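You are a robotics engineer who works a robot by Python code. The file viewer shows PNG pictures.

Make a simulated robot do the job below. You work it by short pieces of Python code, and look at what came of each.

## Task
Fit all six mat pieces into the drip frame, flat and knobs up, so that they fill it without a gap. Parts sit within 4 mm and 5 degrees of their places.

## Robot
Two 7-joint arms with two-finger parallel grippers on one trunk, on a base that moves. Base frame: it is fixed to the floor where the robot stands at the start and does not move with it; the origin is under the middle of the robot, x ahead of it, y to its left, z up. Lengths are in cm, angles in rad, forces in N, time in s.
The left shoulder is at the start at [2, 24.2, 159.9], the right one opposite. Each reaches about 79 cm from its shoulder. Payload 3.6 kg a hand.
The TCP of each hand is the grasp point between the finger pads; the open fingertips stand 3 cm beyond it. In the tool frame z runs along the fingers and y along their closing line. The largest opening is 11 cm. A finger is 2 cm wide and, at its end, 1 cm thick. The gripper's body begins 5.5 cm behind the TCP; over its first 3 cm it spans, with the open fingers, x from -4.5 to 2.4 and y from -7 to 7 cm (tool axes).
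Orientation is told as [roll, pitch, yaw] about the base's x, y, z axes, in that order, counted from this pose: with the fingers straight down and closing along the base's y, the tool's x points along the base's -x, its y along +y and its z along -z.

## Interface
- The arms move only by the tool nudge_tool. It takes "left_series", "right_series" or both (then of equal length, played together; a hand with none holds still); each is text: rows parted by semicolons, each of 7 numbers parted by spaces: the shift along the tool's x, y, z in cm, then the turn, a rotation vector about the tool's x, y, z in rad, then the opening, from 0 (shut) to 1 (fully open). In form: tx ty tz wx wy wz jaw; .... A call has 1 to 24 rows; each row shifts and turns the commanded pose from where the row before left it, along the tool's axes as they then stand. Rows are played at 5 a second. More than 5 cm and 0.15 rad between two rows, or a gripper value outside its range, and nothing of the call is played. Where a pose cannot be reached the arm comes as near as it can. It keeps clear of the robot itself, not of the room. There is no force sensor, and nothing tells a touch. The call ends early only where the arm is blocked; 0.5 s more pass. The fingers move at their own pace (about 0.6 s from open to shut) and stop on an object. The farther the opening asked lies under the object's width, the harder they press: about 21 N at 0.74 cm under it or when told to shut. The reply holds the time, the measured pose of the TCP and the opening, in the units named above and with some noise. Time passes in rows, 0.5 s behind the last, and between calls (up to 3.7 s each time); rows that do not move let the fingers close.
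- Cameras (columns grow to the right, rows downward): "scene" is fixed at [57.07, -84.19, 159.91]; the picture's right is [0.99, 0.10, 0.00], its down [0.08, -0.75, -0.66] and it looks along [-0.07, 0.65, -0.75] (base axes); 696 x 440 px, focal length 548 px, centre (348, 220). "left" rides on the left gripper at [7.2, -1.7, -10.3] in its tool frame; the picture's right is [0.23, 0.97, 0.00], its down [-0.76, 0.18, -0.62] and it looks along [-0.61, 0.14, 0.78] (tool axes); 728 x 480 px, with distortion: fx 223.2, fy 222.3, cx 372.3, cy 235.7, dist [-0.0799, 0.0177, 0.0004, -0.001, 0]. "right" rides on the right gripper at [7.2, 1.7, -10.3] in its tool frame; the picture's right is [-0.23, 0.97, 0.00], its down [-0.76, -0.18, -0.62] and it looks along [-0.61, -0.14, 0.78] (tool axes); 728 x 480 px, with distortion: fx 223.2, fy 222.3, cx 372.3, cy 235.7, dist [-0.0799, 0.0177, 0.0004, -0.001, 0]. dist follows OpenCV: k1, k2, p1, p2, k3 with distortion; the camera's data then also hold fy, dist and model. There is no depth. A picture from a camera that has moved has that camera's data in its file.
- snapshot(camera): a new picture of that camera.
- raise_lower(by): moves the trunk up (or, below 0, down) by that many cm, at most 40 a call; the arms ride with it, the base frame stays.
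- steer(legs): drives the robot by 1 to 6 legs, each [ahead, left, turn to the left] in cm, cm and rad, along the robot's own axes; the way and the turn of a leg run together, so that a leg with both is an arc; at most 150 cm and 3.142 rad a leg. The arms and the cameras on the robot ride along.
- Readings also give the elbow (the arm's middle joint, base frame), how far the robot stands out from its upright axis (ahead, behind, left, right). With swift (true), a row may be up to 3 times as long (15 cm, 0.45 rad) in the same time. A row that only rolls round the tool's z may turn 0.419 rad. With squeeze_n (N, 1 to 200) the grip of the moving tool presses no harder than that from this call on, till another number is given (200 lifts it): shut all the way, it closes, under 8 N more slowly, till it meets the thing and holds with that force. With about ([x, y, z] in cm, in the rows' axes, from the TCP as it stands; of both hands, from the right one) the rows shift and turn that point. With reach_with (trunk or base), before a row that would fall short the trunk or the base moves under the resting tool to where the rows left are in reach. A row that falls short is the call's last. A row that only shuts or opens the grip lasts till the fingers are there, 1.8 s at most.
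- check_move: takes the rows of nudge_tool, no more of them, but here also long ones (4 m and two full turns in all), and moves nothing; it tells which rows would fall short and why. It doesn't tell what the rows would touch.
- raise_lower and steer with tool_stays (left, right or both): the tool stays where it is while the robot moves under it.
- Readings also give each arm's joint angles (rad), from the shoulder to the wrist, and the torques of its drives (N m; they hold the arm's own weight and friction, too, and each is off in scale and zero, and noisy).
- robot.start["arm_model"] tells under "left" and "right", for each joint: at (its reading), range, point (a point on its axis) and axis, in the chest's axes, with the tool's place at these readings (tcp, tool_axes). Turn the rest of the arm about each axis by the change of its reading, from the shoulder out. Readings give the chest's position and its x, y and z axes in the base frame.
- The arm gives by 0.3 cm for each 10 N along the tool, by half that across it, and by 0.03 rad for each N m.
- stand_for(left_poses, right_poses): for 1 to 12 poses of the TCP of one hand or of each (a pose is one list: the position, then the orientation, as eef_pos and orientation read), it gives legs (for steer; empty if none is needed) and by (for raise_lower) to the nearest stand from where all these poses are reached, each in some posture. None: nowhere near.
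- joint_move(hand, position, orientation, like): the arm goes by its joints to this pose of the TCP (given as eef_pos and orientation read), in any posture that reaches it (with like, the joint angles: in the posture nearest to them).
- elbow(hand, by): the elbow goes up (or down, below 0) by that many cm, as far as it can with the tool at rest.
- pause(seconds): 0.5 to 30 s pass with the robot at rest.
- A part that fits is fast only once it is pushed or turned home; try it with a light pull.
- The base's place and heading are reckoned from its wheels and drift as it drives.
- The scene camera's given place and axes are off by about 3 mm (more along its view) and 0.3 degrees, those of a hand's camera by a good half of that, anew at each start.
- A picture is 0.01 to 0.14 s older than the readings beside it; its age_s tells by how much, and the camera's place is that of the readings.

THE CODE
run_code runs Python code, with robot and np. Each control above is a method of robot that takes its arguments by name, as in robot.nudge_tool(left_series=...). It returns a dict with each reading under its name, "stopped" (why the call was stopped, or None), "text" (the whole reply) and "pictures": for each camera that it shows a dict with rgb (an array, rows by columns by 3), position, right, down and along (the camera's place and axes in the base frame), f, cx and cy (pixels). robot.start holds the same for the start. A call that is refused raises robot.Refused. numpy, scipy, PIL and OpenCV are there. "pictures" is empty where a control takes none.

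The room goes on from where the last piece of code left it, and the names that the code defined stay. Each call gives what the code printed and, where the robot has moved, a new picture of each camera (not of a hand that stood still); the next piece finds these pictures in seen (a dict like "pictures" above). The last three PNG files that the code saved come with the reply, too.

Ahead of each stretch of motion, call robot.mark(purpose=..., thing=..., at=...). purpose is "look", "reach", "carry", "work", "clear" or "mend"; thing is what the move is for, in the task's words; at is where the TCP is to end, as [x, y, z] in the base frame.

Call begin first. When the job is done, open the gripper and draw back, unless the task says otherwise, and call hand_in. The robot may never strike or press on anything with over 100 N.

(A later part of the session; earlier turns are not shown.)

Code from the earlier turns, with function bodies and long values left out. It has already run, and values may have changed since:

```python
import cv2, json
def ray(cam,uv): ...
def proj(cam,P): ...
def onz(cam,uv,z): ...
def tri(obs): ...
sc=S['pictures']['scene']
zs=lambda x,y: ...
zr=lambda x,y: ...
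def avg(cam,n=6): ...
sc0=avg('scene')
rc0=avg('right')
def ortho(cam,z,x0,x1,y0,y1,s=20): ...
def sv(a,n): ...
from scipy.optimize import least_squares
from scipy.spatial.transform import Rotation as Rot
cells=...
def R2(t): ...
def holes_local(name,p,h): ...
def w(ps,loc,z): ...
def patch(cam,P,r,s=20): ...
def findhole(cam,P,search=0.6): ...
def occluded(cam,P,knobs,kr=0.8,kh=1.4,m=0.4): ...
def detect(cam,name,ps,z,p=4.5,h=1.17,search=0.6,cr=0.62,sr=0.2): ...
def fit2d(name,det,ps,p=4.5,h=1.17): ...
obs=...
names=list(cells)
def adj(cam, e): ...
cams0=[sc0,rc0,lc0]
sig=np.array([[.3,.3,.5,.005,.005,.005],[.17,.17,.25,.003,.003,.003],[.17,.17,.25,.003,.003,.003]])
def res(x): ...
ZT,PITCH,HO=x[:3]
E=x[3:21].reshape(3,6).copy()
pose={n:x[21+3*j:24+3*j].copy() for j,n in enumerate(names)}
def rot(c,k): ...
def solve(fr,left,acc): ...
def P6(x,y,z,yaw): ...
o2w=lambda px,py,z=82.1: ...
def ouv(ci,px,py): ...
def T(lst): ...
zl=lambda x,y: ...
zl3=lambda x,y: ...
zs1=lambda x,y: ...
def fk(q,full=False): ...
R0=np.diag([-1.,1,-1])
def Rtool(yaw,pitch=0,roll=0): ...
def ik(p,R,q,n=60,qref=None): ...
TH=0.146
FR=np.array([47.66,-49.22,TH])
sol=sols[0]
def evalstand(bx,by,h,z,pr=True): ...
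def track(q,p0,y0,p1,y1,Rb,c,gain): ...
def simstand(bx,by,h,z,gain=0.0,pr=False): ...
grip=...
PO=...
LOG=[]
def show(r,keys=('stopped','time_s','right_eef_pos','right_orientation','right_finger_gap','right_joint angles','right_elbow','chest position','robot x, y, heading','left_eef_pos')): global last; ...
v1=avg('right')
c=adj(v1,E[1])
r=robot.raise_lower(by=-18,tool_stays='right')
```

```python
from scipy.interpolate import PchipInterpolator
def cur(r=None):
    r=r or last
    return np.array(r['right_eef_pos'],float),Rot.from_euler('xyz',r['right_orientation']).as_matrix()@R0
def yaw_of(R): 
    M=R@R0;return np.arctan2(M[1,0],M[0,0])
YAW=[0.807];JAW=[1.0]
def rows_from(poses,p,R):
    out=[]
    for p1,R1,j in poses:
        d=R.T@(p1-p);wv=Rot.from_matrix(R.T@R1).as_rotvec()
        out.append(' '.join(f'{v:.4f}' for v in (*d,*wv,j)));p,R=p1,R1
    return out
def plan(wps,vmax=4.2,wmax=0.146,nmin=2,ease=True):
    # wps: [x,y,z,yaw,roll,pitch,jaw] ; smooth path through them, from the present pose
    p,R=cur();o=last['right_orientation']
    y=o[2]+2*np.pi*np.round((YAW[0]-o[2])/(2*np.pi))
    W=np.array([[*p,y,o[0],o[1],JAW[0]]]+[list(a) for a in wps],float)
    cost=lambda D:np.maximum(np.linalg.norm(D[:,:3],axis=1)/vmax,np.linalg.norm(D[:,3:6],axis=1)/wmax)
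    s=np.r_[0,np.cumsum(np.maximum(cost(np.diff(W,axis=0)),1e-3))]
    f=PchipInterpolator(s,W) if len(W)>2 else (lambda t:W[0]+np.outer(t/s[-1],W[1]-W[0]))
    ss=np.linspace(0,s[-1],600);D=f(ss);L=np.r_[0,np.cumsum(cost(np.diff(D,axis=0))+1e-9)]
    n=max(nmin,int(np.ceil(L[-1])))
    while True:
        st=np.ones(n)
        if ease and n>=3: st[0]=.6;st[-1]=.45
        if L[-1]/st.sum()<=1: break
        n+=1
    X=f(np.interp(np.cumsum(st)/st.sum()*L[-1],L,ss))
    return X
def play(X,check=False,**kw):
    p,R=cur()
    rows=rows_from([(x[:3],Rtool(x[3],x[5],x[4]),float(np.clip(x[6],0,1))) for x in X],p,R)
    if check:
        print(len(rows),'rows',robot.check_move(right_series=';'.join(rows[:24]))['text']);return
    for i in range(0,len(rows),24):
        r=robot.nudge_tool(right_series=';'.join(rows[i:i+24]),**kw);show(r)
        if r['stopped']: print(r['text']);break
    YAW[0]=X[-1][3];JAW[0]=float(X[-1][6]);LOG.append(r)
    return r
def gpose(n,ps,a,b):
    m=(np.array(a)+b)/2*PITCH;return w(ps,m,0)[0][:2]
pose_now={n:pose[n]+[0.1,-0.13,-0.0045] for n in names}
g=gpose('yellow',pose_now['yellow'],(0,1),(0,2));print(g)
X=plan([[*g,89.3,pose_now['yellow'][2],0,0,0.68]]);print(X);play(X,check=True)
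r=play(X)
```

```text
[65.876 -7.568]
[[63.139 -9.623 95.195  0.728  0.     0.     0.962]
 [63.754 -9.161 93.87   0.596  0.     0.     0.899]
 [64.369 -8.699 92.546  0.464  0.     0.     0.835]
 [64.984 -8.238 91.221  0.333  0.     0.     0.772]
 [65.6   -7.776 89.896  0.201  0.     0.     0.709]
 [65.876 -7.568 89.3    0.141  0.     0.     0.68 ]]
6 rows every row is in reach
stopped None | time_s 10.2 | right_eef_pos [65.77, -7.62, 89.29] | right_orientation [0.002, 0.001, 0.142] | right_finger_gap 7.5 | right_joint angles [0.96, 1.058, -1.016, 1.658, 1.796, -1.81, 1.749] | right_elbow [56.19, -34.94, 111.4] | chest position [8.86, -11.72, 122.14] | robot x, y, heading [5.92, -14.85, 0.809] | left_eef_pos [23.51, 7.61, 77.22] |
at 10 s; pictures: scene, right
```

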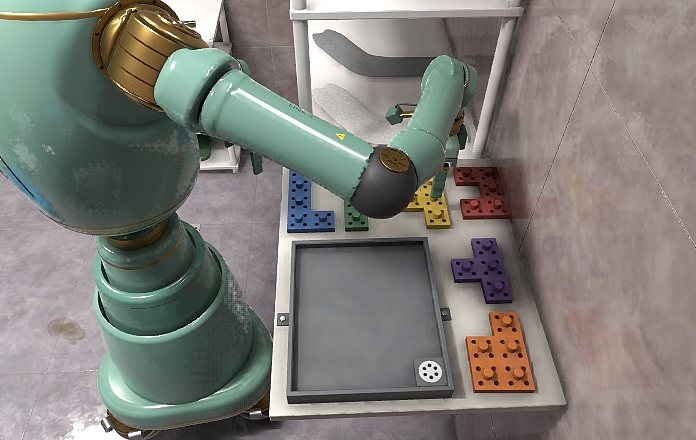

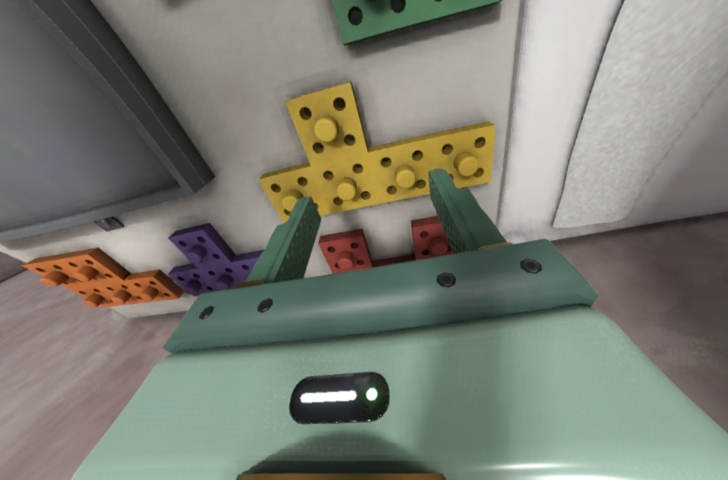

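```python
from scipy.ndimage import gaussian_filter
def patch3(cam,P,r,s=25,ax=None):
    g=np.arange(-r,r+1e-6,1/s);X,Y=np.meshgrid(g,g)
    ax=np.eye(3) if ax is None else ax
    uv=proj(cam,P+X.reshape(-1,1)*ax[:,0]+Y.reshape(-1,1)*ax[:,1]).astype(np.float32)
    return cv2.remap(cam['rgb'].astype(np.float32),uv[:,0].reshape(X.shape),uv[:,1].reshape(X.shape),cv2.INTER_CUBIC),X,Y
def findhole2(cam,P,search=0.5,ax=None):
    P=np.array(P,float);ax=np.eye(3) if ax is None else ax
    a,X,Y=patch3(cam,P,search+0.6,ax=ax);a=a.max(2)
    b=gaussian_filter(a,5)-gaussian_filter(a,11);b[np.hypot(X,Y)>search]=1e9
    i=np.argmin(b);P+=X.ravel()[i]*ax[:,0]+Y.ravel()[i]*ax[:,1]
    for _ in range(4):
        a,X,Y=patch3(cam,P,0.72,ax=ax);rr=np.hypot(X,Y)
        ring=a[(rr>0.52)&(rr<0.64)];bg=np.median(ring,0);nb=np.linalg.norm(bg)
        D=np.linalg.norm(a-bg,axis=2)/nb;top=np.median(D[rr<0.3])
        wt=np.clip((D/max(top,1e-3)-0.3)/0.35,0,1)*(rr<0.52)
        if wt.sum()<=0: return None
        P+=((wt*X).sum()*ax[:,0]+(wt*Y).sum()*ax[:,1])/wt.sum()
    rad=np.sqrt(wt.sum()/625/np.pi)
    return P,top,np.sqrt(np.mean(D[(rr>0.52)&(rr<0.64)]**2)),rad,bg
HUE={}
def detect2(cam,name,ps,z,search=0.5,Rt=None,verbose=False):
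    # ps: x,y,th (flat) ; or Rt=(R,t) full pose of the top face
    L=np.c_[holes_local(name,PITCH,HO),np.zeros(4*len(cells[name]))];KL=np.c_[np.array(cells[name])*PITCH,np.zeros(len(cells[name]))]
    if Rt is None: Rt=(Rot.from_euler('z',ps[2]).as_matrix(),np.r_[ps[:2],z])
    H=L@Rt[0].T+Rt[1];K=KL@Rt[0].T+Rt[1];out=[]
    for i,P in enumerate(H):
        uv=proj(cam,P)[0];d=P-cam['position']
        if d@cam['along']/np.linalg.norm(d)<0.35 or not(8<uv[0]<cam['rgb'].shape[1]-8 and 8<uv[1]<cam['rgb'].shape[0]-8): continue
        if occluded(cam,P,K,0.8,1.0,0.42): continue
        f=findhole2(cam,P,search,Rt[0])
        if f is None: continue
        col=f[4]/np.linalg.norm(f[4])
        ok=f[1]>0.28 and f[2]<0.33*f[1] and 0.27<f[3]<0.47 and col@COL[name]>0.975
        if verbose: print(i,ok,np.round(f[1:4],2),(col@COL[name]).round(3))
        if ok: out.append((i,proj(cam,f[0])[0],f[0]))
    return out
COL={}
c=adj(rc0,E[1])
for n in names:
    cc=adj(v1,E[1]) if n!='blue' else c
    P=w(pose_now[n],np.array(cells[n][-1 if n=='orange' else 0])*PITCH+[0,-1.5],ZT)[0]
    a=patch3(cc,P,0.25)[0].reshape(-1,3).mean(0);COL[n]=a/np.linalg.norm(a)
print(COL)
def viewobs(v,Eh,poses,zs,search=0.5,pr=True):
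    c=adj(v,Eh);ob=[]
    for n,ps0 in poses.items():
        ps=ps0.copy();z=zs[n] if isinstance(zs,dict) else zs
        for it in range(2):
            d=detect2(c,n,ps,z,search if it==0 else 0.3)
            if len(d)<3: break
            ps,e=fit2d(n,d,ps,PITCH,HO)
        if len(d)<3: continue
        if pr: print(n,ps,'d',ps-ps0,len(d),'rms',np.sqrt(np.mean(e**2)).round(3))
        ob+=[(n,i,uv) for (i,uv,_),ee in zip(d,e) if ee<0.15]
    return ob
v2=avg('right',4)
ob1=viewobs(v1,E[1],pose_now,ZT);print();ob2=viewobs(v2,E[1],pose_now,ZT)
sv(cv2.resize(v2['rgb'][70:290,240:540],None,fx=5,fy=5,interpolation=cv2.INTER_CUBIC),'z.png')
sv(ortho(adj(v2,E[1]),ZT,55,75,-20,4,50),'o1.png')
```

```text
code14:44: RuntimeWarning: invalid value encountered in divide
  a=patch3(cc,P,0.25)[0].reshape(-1,3).mean(0);COL[n]=a/np.linalg.norm(a)
{'blue': array([0.37 , 0.522, 0.769], dtype=float32), 'green': array([nan, nan, nan], dtype=float32), 'yellow': array([0.748, 0.608, 0.267], dtype=float32), 'red': array([0.859, 0.379, 0.344], dtype=float32), 'purple': array([0.554, 0.436, 0.709], dtype=float32), 'orange': array([0.838, 0.483, 0.256], dtype=float32)}
yellow [ 66.844 -14.23    0.143] d [0.018 0.003 0.002] 17 rms 0.018
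red [ 73.806 -11.094   0.123] d [ 0.036 -0.025 -0.   ] 12 rms 0.018
purple [ 76.864 -29.74    0.146] d [-0.038 -0.005 -0.   ] 12 rms 0.016
orange [ 74.156 -45.698   0.102] d [-0.063  0.053 -0.   ] 4 rms 0.014

yellow [ 66.727 -14.045   0.142] d [-0.099  0.188  0.001] 13 rms 0.022
red [ 73.669 -10.912   0.116] d [-0.101  0.156 -0.007] 5 rms 0.034
purple [ 76.737 -29.556   0.145] d [-0.165  0.18  -0.001] 9 rms 0.027
orange [ 74.004 -45.489   0.103] d [-0.215  0.261  0.   ] 12 rms 0.034
at 10 s; pictures: z.png, o1.png
```

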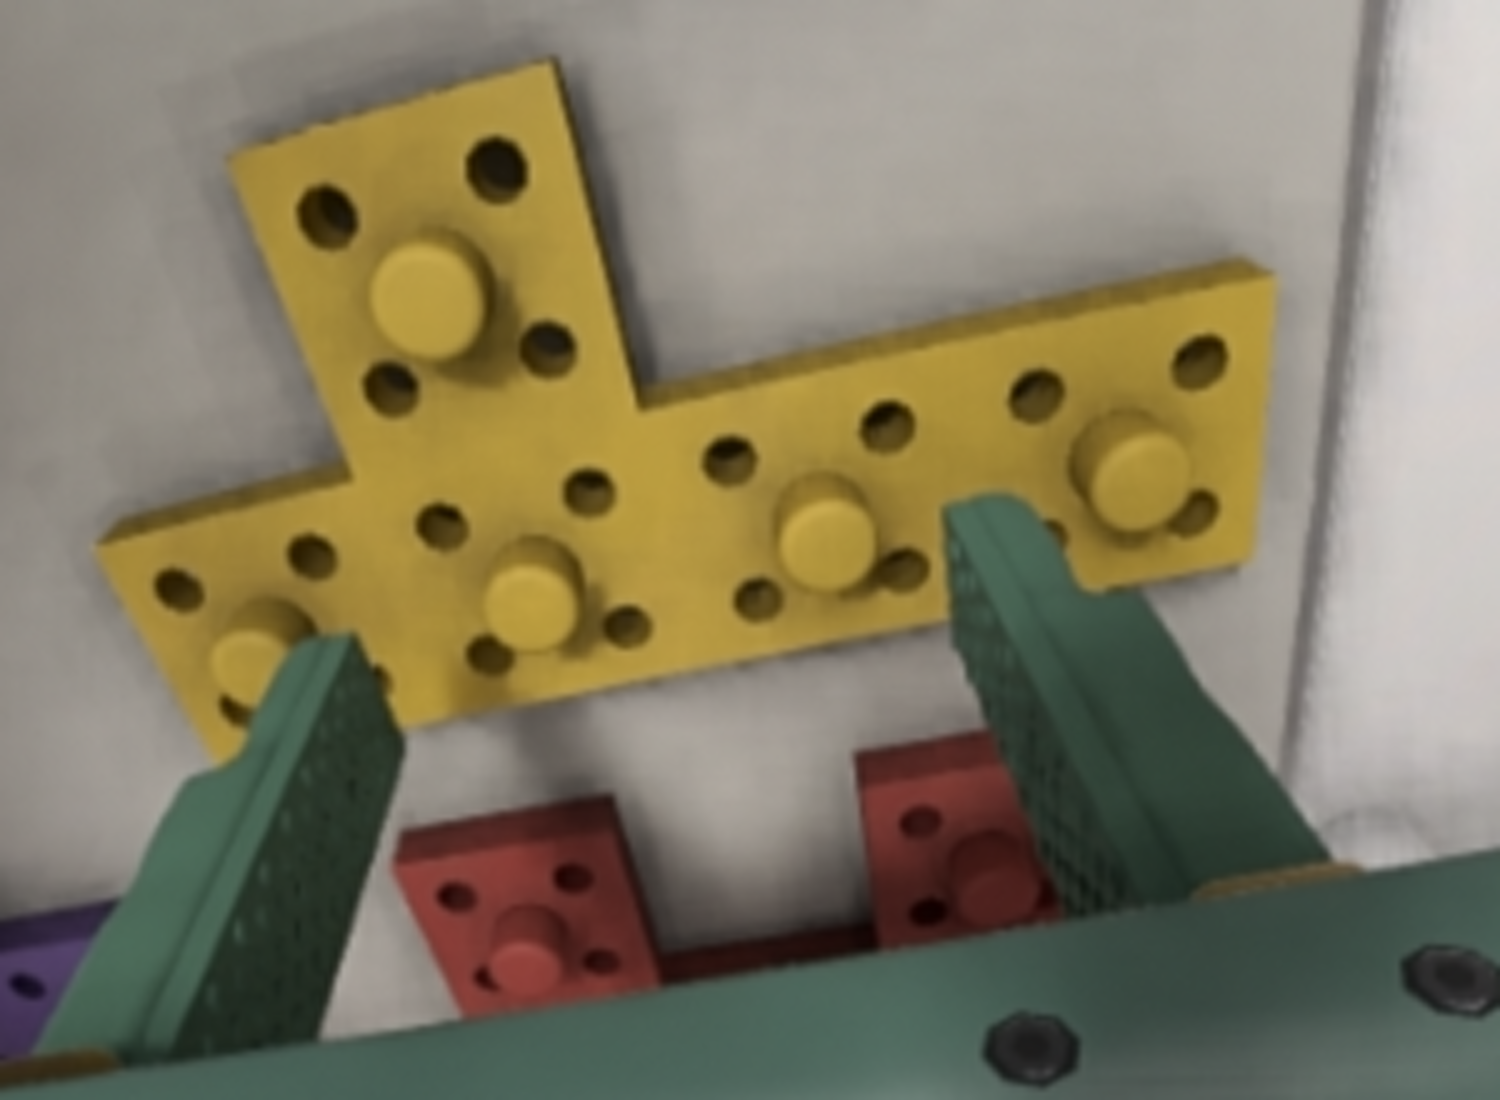

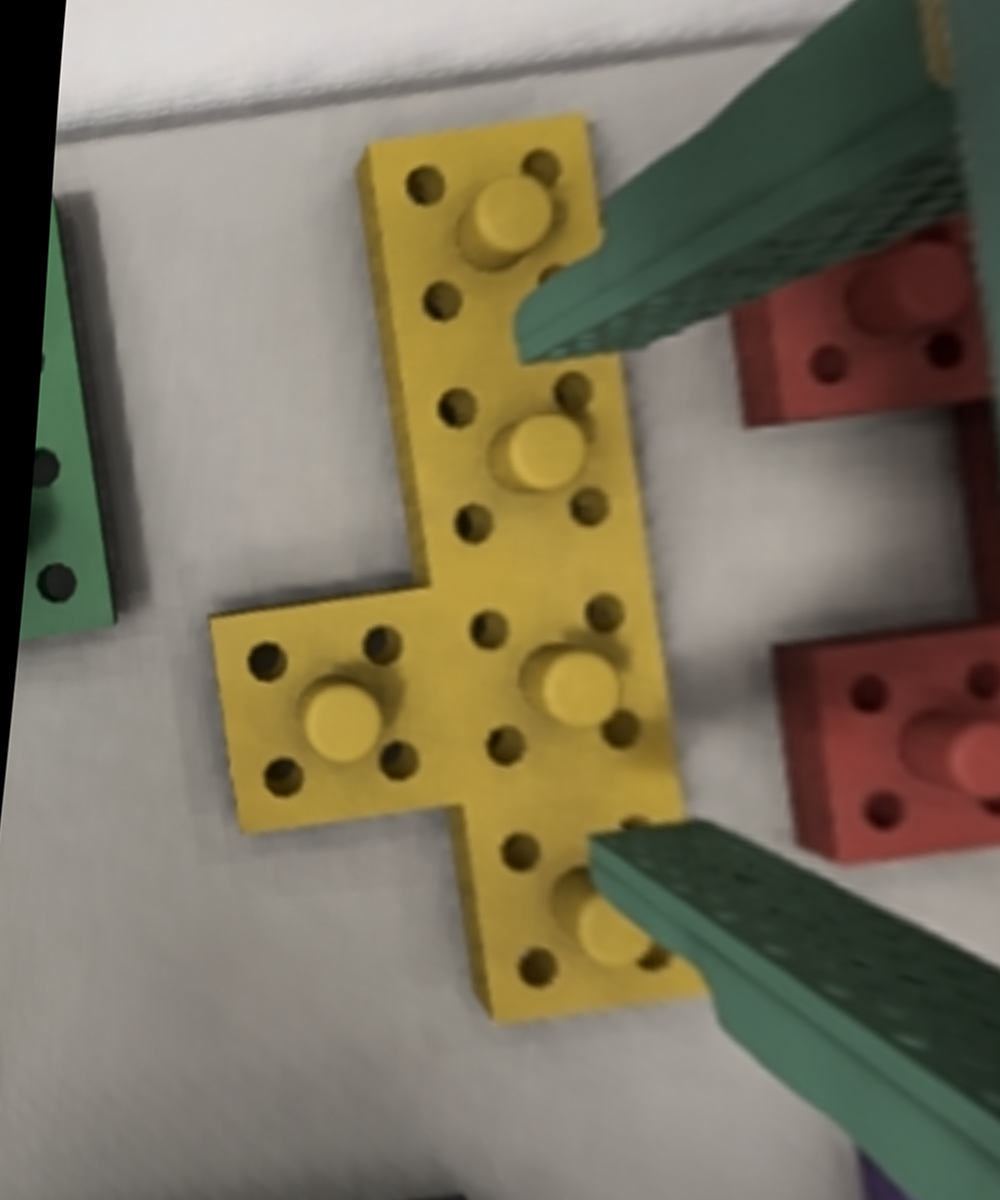

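```python
COL['green']=np.array([.42,.76,.49]);COL['green']/=np.linalg.norm(COL['green'])
ob1=viewobs(v1,E[1],pose_now,ZT,pr=False);ob2=viewobs(v2,E[1],pose_now,ZT,pr=False)
VIEWS=[(v1,ob1),(v2,ob2)]
def planar(cam,o):
    c=dict(cam);Rz=Rot.from_euler('z',o[2]).as_matrix();pv=np.array([55,-25,0.])
    c['position']=Rz@(cam['position']-pv)+pv+[o[0],o[1],0]
    for k in('right','down','along'): c[k]=Rz@cam[k]
    return c
sv_=np.array([.04,.04,.04,.0012,.0012,.0012])
def BA(pr=True):
    global ZT,PITCH,HO,E,pose_now,ODO,sc,VE
    nv=len(VIEWS)
    def res(x):
        z,p,h=x[:3];E=x[3:21].reshape(3,6);PS=x[21:39].reshape(6,3);o=x[39:42];V=x[42:].reshape(-1,6);r=[]
        HH={n:w(PS[j],holes_local(n,p,h),z) for j,n in enumerate(names)}
        for ci in range(3):
            c=adj(cams0[ci],E[ci])
            if ci==1: c=adj(c,V[-1])
            c=planar(c,o);oo=[q for q in obs if q[0]==ci]
            r.append(((proj(c,[HH[n][i] for _,n,i,_ in oo])-[q[3] for q in oo])/0.15).ravel())
        for (v,ob),ve in zip(VIEWS,V):
            c=adj(adj(v,E[1]),ve)
            r.append(((proj(c,[HH[n][i] for n,i,_ in ob])-[q[2] for q in ob])/0.25).ravel())
        r=np.concatenate(r);r=np.sign(r)*np.sqrt(2*(np.sqrt(1+r*r)-1))
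        return np.r_[r,(E/sig).ravel(),o/[.5,.5,.01],(V/sv_).ravel()]
    x0=np.r_[ZT,PITCH,HO,E.ravel(),np.concatenate([pose_now[n] for n in names]),np.zeros(3+6*nv+6)]
    r=least_squares(res,x0,x_scale='jac');x=r.x;sd=np.sqrt(np.diag(np.linalg.inv(r.jac.T@r.jac)))
    ZT,PITCH,HO=x[:3];E=x[3:21].reshape(3,6).copy();pose_now={n:x[21+3*j:24+3*j].copy() for j,n in enumerate(names)};ODO=x[39:42];VE=x[42:].reshape(-1,6)
    sc=planar(adj(sc0,E[0]),ODO)
    if pr:
        print('z,p,h',x[:3],sd[:3],'rms',np.sqrt(np.mean(r.fun**2)));print('E',E[1]*[1,1,1,100,100,100],'sd',sd[9:15]*[1,1,1,100,100,100],'odo',ODO);print(pose_now,sd[21:39]);print(VE*[1,1,1,100,100,100])
BA()
p,R=cur();c=adj(v2,E[1])
im=np.ascontiguousarray(np.clip(cv2.resize(v2['rgb'][150:250,280:480],None,fx=8,fy=8,interpolation=cv2.INTER_CUBIC),0,255).astype(np.uint8))
gap=last['right_finger_gap']
for cc,col in((c,(255,0,0)),(v2,(0,0,255))):
  for sx in(-1,1):
    for sy in(-1,1):
        uv=proj(cc,p+R@[sx,sy*gap/2,3])[0];cv2.circle(im,(int((uv[0]-280+.5)*8),int((uv[1]-150+.5)*8)),4,col,-1)
sv(im,'z.png')
print('cam in tool',R.T@(v2['position']-p),R.T@(c['position']-p))
```

```text
z,p,h [83.281  4.481  1.154] [0.165 0.01  0.003] rms 0.509215197148882
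E [ 0.15   0.138  0.541 -0.341  0.09  -0.179] sd [0.077 0.105 0.13  0.105 0.136 0.158] odo [ 0.023  0.141 -0.003]
{'blue': array([ 41.271, -17.721,   0.143]), 'green': array([ 51.911, -16.192,   0.143]), 'yellow': array([ 66.985, -14.024,   0.144]), 'red': array([ 73.93 , -10.894,   0.124]), 'purple': array([ 77.019, -29.526,   0.147]), 'orange': array([ 74.324, -45.506,   0.104])} [0.091 0.094 0.002 0.082 0.083 0.002 0.078 0.079 0.002 0.083 0.082 0.003 0.091 0.094 0.002 0.108 0.112 0.002]
[[ 0.039 -0.005  0.01  -0.006 -0.046  0.01 ]
 [-0.033  0.014  0.019 -0.015  0.02  -0.059]
 [ 0.002 -0.001 -0.015 -0.034  0.041  0.021]]
cam in tool [  7.342   1.665 -10.429] [  6.873   1.71  -10.092]
at 10 s; pictures: z.png
```

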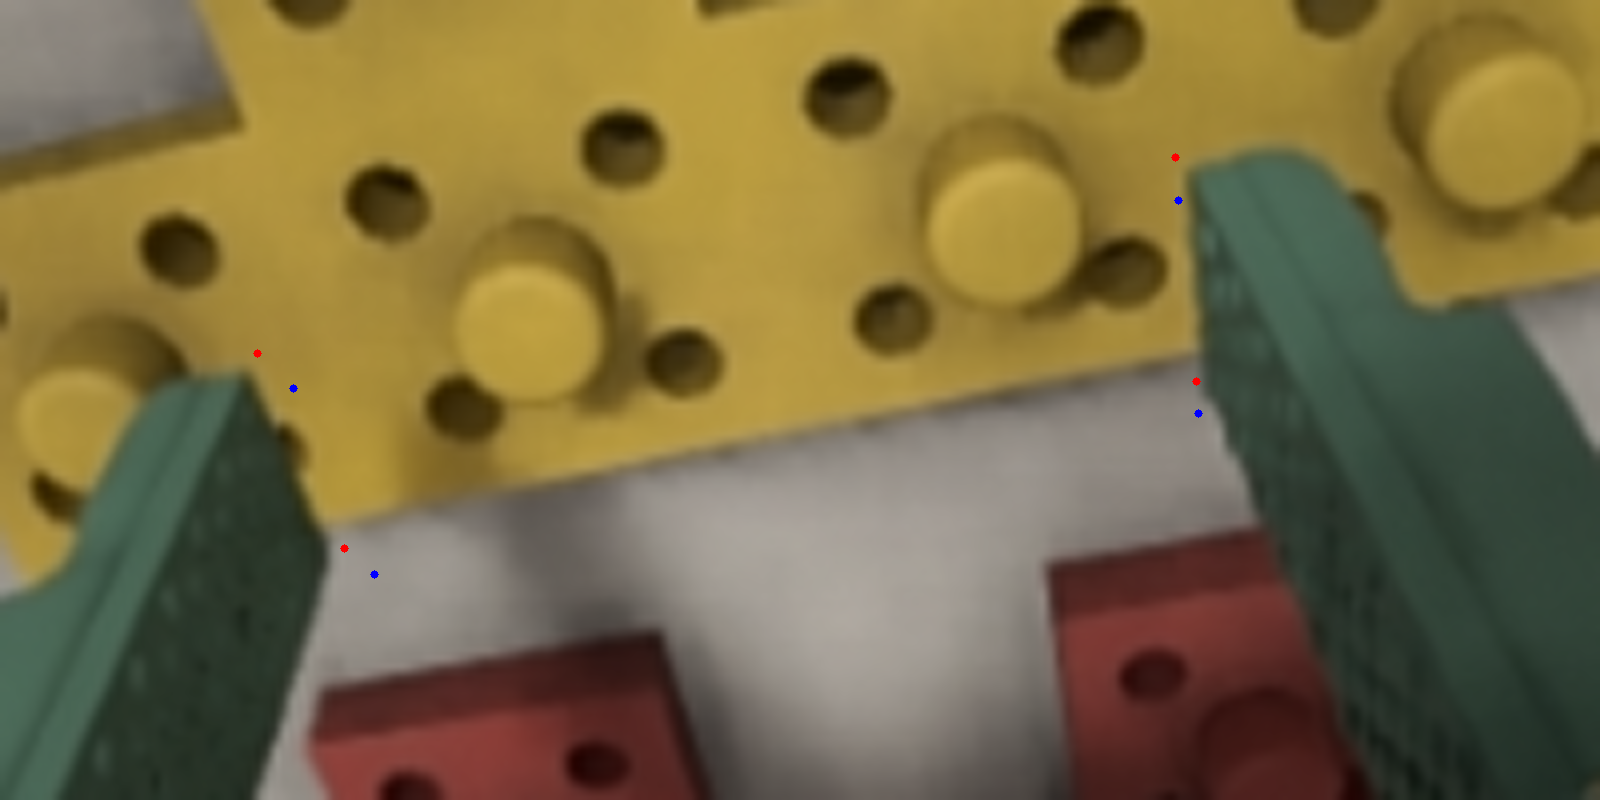

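```python
def crop(v,u,vv,r=12,s=20): return cv2.resize(v['rgb'][vv-r:vv+r,u-r:u+r],None,fx=s,fy=s,interpolation=cv2.INTER_CUBIC)
sv(np.vstack([np.hstack([crop(v1,288,204),crop(v1,458,166),crop(v1,297,222)]),np.hstack([crop(v2,310,197),crop(v2,429,171),crop(v2,320,217)])])*1.5,'z.png')
c=adj(adj(v2,E[1]),VE[1]);ps=pose_now['yellow']
def prof(c,ps,z,a,b,nrm,r=0.6):
    t=np.arange(-r,r,0.01);pts=np.linspace(a,b,15);out=0
    for q in pts:
        uv=proj(c,w(ps,q+t[:,None]*np.array(nrm),z)).astype(np.float32)
        out=out+cv2.remap(c['rgb'].astype(np.float32),uv[None,:,0],uv[None,:,1],cv2.INTER_CUBIC)[0]
    out/=15;g=np.linalg.norm(np.gradient(gaussian_filter(out,(2,0)),axis=0),axis=1);return t[np.argmax(g)].round(3),g.max().round(1)
P_=PITCH;h=P_/2
for nm,a,b,nr in [('E side',(h,1*P_),(h,2*P_),(1,0)),('W side2',(-h,1.7*P_),(-h,3.3*P_),(-1,0)),('arm W',(-P_-h,.7*P_),(-P_-h,1.3*P_),(-1,0)),('arm S',(-1.3*P_,h),(-.7*P_,h),(0,-1)),('arm N',(-1.3*P_,P_+h),(-.7*P_,P_+h),(0,1)),('N end',(-1.5,3*P_+h),(1.5,3*P_+h),(0,1)),('S end',(-1.5,-h),(1.5,-h),(0,-1))]:
    print(nm,prof(c,ps,ZT,np.array(a),np.array(b),nr),prof(adj(adj(v1,E[1]),VE[0]),ps,ZT,np.array(a),np.array(b),nr))
```

```text
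E side (np.float64(-0.06), np.float32(4.4)) (np.float64(-0.1), np.float32(1.6))
W side2 (np.float64(-0.08), np.float32(6.1)) (np.float64(-0.05), np.float32(3.2))
arm W (np.float64(-0.08), np.float32(7.0)) (np.float64(-0.06), np.float32(4.3))
arm S (np.float64(-0.07), np.float32(4.0)) (np.float64(-0.06), np.float32(4.2))
arm N (np.float64(-0.05), np.float32(14.3)) (np.float64(-0.06), np.float32(2.5))
N end (np.float64(-0.07), np.float32(3.6)) (np.float64(-0.08), np.float32(1.4))
S end (np.float64(-0.07), np.float32(2.3)) (np.float64(-0.05), np.float32(2.4))
at 10 s; pictures: z.png
```

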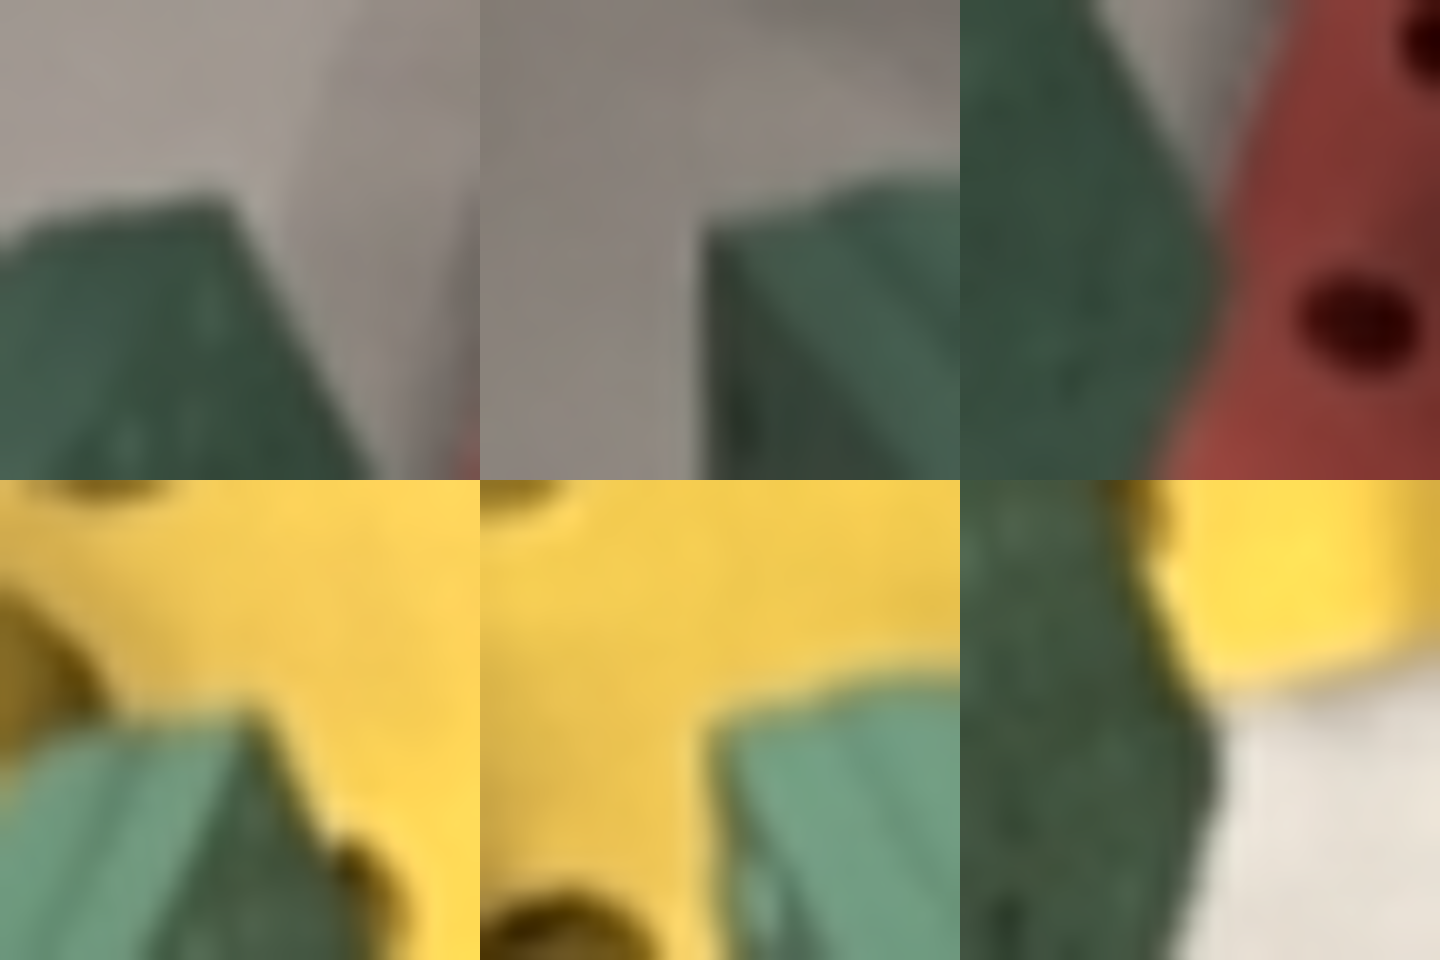

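```python
c=adj(v2,E[1]);p,R=cur()
fo=[(-1,11.01,(287.0,201.15)),(1,11.01,(456.65,164.6)),(-1,7.5,(310.8,195.75)),(1,7.5,(427.75,170.6))]
f=lambda x:np.concatenate([proj(c,p+R@[x[0],x[1]+s*(g/2+x[3]),x[2]])[0]-uv for s,g,uv in fo])
r_=least_squares(f,[1,0,3,0]);print(r_.x,r_.fun)
r_=least_squares(lambda x:f([*x,0]),[1,0,3]);print(r_.x,r_.fun)
# knob top height from v1,v2 ; overlay
def overlay(c,segs,box,s):
    x0,y0,x1,y1=box
    im=np.ascontiguousarray(np.clip(cv2.resize(c['rgb'][y0:y1,x0:x1].astype(np.float32),None,fx=s,fy=s,interpolation=cv2.INTER_CUBIC),0,255).astype(np.uint8))
    for P,col in segs:
        uv=(proj(c,P)-[x0,y0]+.5)*s-.5
        cv2.polylines(im,[np.round(uv*16).astype(np.int32)],False,col,1,cv2.LINE_AA,4)
    return im
c=adj(adj(v2,E[1]),VE[1]);a=np.linspace(0,2*np.pi,40);circ=np.c_[np.cos(a),np.sin(a)]
segs=[]
for cc in cells['yellow']:
    segs+=[(w(pose_now['yellow'],np.array(cc)*PITCH+.75*circ,ZT),(255,0,0)),(w(pose_now['yellow'],np.array(cc)*PITCH+.72*circ,ZT+1.0),(0,0,255))]
sv(overlay(c,segs,(260,80,500,230),7),'z.png')
```

```text
[ 0.9   -0.011  2.965  0.081] [-0.177 -0.198 -0.044  0.317  0.078 -0.213  0.121  0.06 ]
[1.    0.018 2.748] [-0.339 -0.161  0.157  0.277  0.324 -0.268 -0.163  0.118]
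at 10 s; pictures: z.png
```

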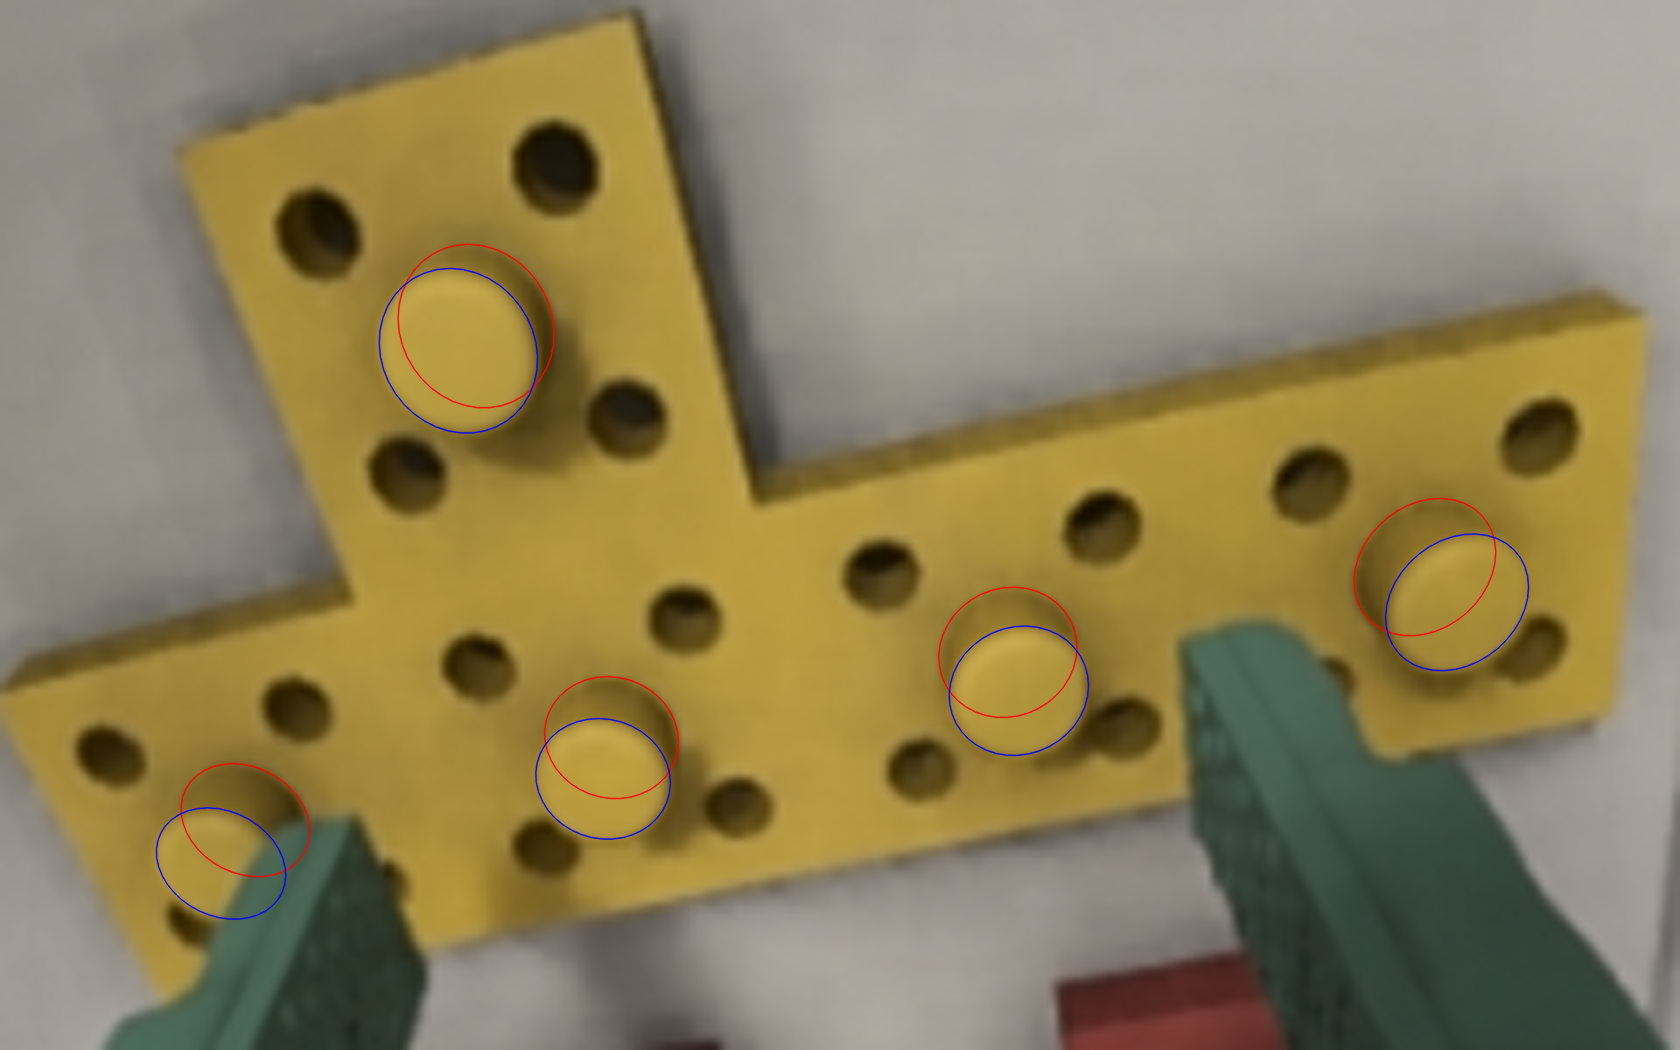

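```python
g=gpose('yellow',pose_now['yellow'],(0,1),(0,2));print(g)
ZG=86.3
X=plan([[*g,ZG,pose_now['yellow'][2],0,0,0.68]],vmax=1.6)
X=np.vstack([X,X[-1],np.r_[X[-1][:6],0]])
robot.mark(purpose='reach',thing='yellow mat piece',at=[*g,ZG])
r=play(X)
v3=avg('right',4)
def inhand(v,name,Rt0,pr=True,search=0.5):
    c=adj(v,E[1]);R,t=Rt0;L=np.c_[holes_local(name,PITCH,HO),np.zeros(4*len(cells[name]))]
    for it in range(3):
        d=detect2(c,name,None,None,search if it==0 else .3,Rt=(R,t));LL=L[[q[0] for q in d]];U=np.array([q[1] for q in d])
        f=lambda x:(proj(c,LL@(Rot.from_rotvec(x[3:]).as_matrix()@R).T+t+x[:3])-U).ravel()
        s=least_squares(f,np.zeros(6),loss='soft_l1',f_scale=.3);R=Rot.from_rotvec(s.x[3:]).as_matrix()@R;t=t+s.x[:3]
    if pr: print(name,'n',len(d),'rms px',np.sqrt(np.mean(s.fun**2)).round(2),'t',t,'rpy',Rot.from_matrix(R).as_euler('xyz'))
    return R,t
def flat(ps,z): return Rot.from_euler('z',ps[2]).as_matrix(),np.r_[ps[:2],z]
def totool(Rt):
    p,R=cur();return R.T@Rt[0],R.T@(Rt[1]-p)
def fromtool(Rt):
    p,R=cur();return R@Rt[0],R@Rt[1]+p
Rt=inhand(v3,'yellow',flat(pose_now['yellow'],ZT));HOLD=totool(Rt);print(HOLD)
sv(cv2.resize(v3['rgb'][70:290,240:540],None,fx=5,fy=5,interpolation=cv2.INTER_CUBIC),'z.png')
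```

```text
[66.023 -7.372]
stopped None | time_s 12.0 | right_eef_pos [65.89, -7.42, 86.36] | right_orientation [-0.003, 0.0, 0.145] | right_finger_gap 5.85 | right_joint angles [0.915, 1.018, -1.023, 1.595, 1.721, -1.74, 1.693] | right_elbow [55.76, -34.11, 109.89] | chest position [8.85, -11.72, 122.13] | robot x, y, heading [5.92, -14.85, 0.809] | left_eef_pos [23.51, 7.61, 77.21] | 
yellow n 9 rms px 0.13 t [ 67.154 -14.138  83.32 ] rpy [-0.002  0.     0.146]
(array([[-1.   ,  0.001, -0.   ],
       [ 0.001,  1.   , -0.001],
       [ 0.   , -0.001, -1.   ]]), array([-0.28 , -6.821,  3.061]))
at 12 s; pictures: scene, right, z.png
```

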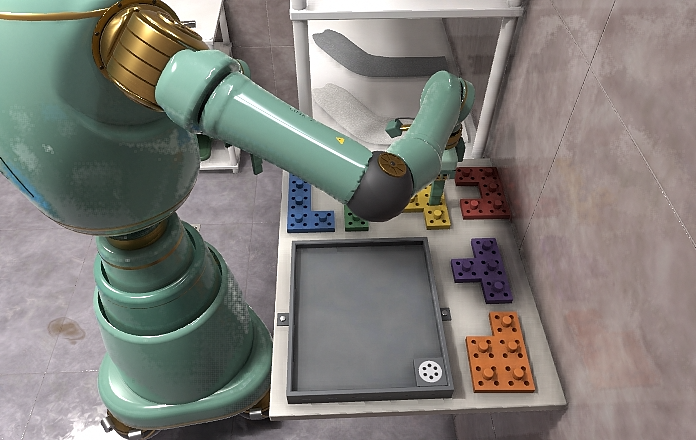

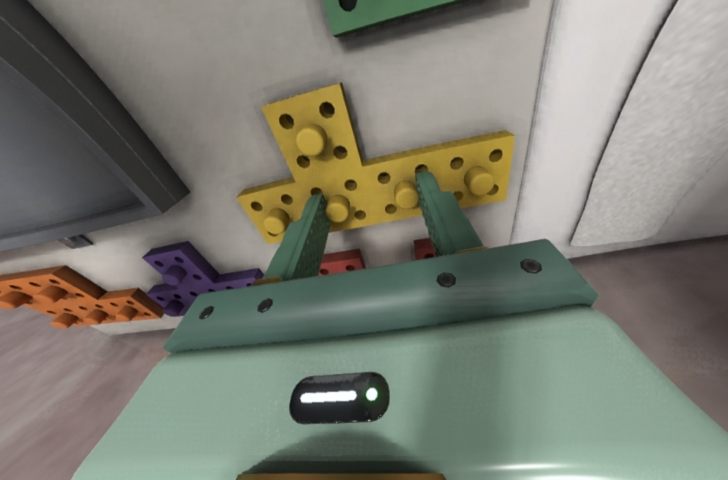

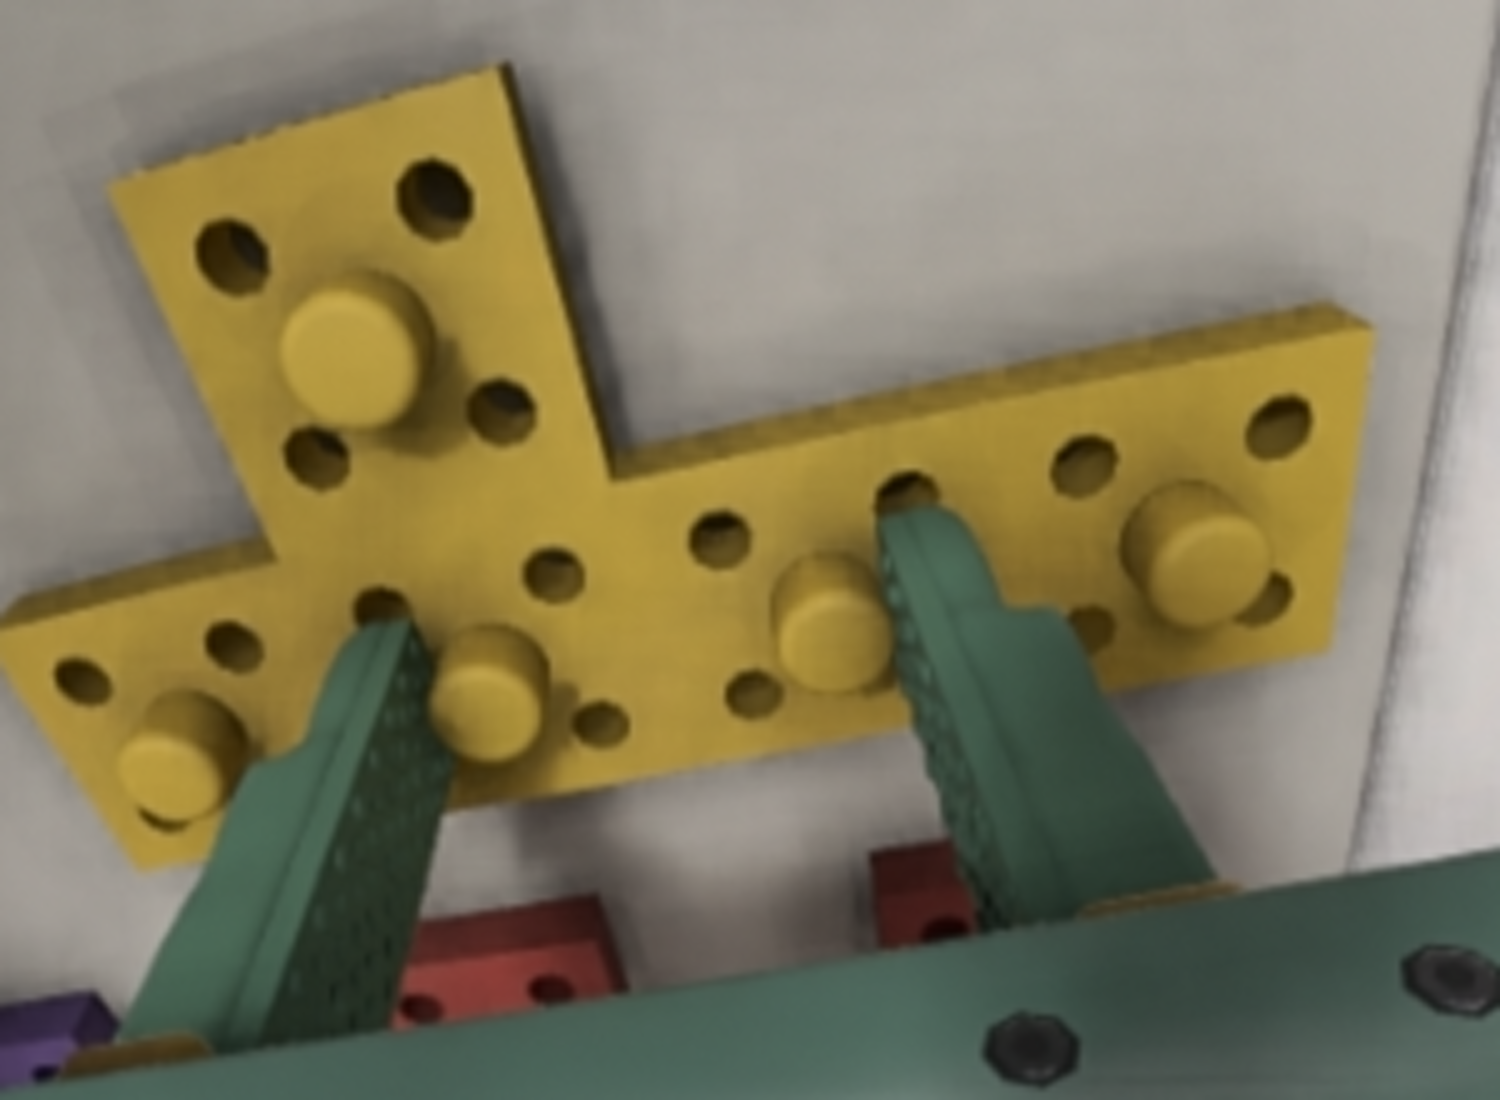

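```python
ob3=viewobs(v3,E[1],{n:pose_now[n] for n in names if n!='yellow'},ZT)
FR=np.array([47.66,-49.22,TH])+[0.2,0.1,-0.003]
def target(name,FR,du=0,dv=0):
    k,of=sol[name];q=w(FR,np.array(of)*PITCH+[du,dv],0)[0];return np.array([q[0],q[1],FR[2]+k*np.pi/2])
def tcp_for(name,ps,HOLD,yawref):
    # upright tool pose that brings the held piece to flat pose ps
    M=Rtool(0)@HOLD[0];dy=np.arctan2(M[1,0],M[0,0]);yaw=ps[2]-dy;yaw+=2*np.pi*np.round((yawref-yaw)/(2*np.pi))
    t=Rtool(yaw)@HOLD[1];return ps[:2]-t[:2],yaw
tp,ty=tcp_for('yellow',target('yellow',FR),HOLD,TH-np.pi/2);print(tp,ty)
p,R=cur();y0=YAW[0]
robot.mark(purpose='carry',thing='yellow mat piece',at=[*tp,87.7])
X=plan([[p[0],p[1]-.1,88.8,y0,0,0,0],[p[0]-1,p[1]-4,91.3,y0-.12,0,0,0],[tp[0]+.8,tp[1]+3,91.2,ty+.1,0,0,0],[*tp,89.8,ty,0,0,0]]);print(X);play(X,check=True)
```

```text
purple [ 77.248 -29.609   0.146] d [ 0.229 -0.083 -0.001] 6 rms 0.034
orange [ 74.63  -45.753   0.108] d [ 0.305 -0.246  0.003] 11 rms 0.039
[ 54.573 -47.878] -1.4289044162521485
[[ 65.89   -7.525  88.839   0.144   0.      0.      0.   ]
 [ 65.095 -10.645  91.184   0.049   0.      0.      0.   ]
 [ 64.026 -14.617  91.3    -0.089   0.      0.      0.   ]
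 [ 62.985 -18.349  91.298  -0.233   0.      0.      0.   ]
 [ 61.983 -21.861  91.295  -0.377   0.      0.      0.   ]
 [ 61.002 -25.25   91.29   -0.521   0.      0.      0.   ]
 [ 60.031 -28.581  91.283  -0.665   0.      0.      0.   ]
 [ 59.059 -31.91   91.273  -0.809   0.      0.      0.   ]
 [ 58.078 -35.289  91.259  -0.952   0.      0.      0.   ]
 [ 57.077 -38.778  91.242  -1.096   0.      0.      0.   ]
 [ 56.04  -42.457  91.218  -1.24    0.      0.      0.   ]
 [ 54.987 -46.314  90.72   -1.378   0.      0.      0.   ]
 [ 54.573 -47.878  89.8    -1.429   0.      0.      0.   ]]
13 rows every row is in reach
at 12 s; pictures: scene
```

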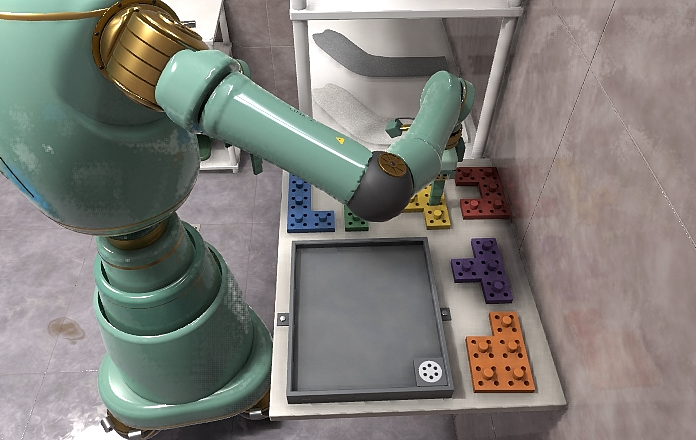

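```python
r=play(X)
v4=avg('right',4)
Rt=inhand(v4,'yellow',fromtool(HOLD));H2=totool(Rt);print(H2)
c=adj(v4,E[1])
sv(ortho(c,84.95,40,80,-58,-32,40),'o1.png')
```

```text
stopped None | time_s 15.2 | right_eef_pos [54.77, -47.91, 89.53] | right_orientation [0.004, -0.001, -1.429] | right_finger_gap 5.85 | right_joint angles [0.726, 2.159, -1.728, 2.03, 1.862, -0.553, 2.108] | right_elbow [41.48, -52.35, 134.04] | chest position [8.91, -11.76, 122.16] | robot x, y, heading [5.92, -14.85, 0.809] | left_eef_pos [23.51, 7.61, 77.21] | 
yellow n 9 rms px 0.24 t [ 48.197 -49.027  86.708] rpy [ 0.006  0.022 -1.426]
(array([[-1.   ,  0.003, -0.023],
       [ 0.003,  1.   , -0.002],
       [ 0.023, -0.002, -1.   ]]), array([-0.174, -6.677,  2.795]))
at 15 s; pictures: scene, right, o1.png
```

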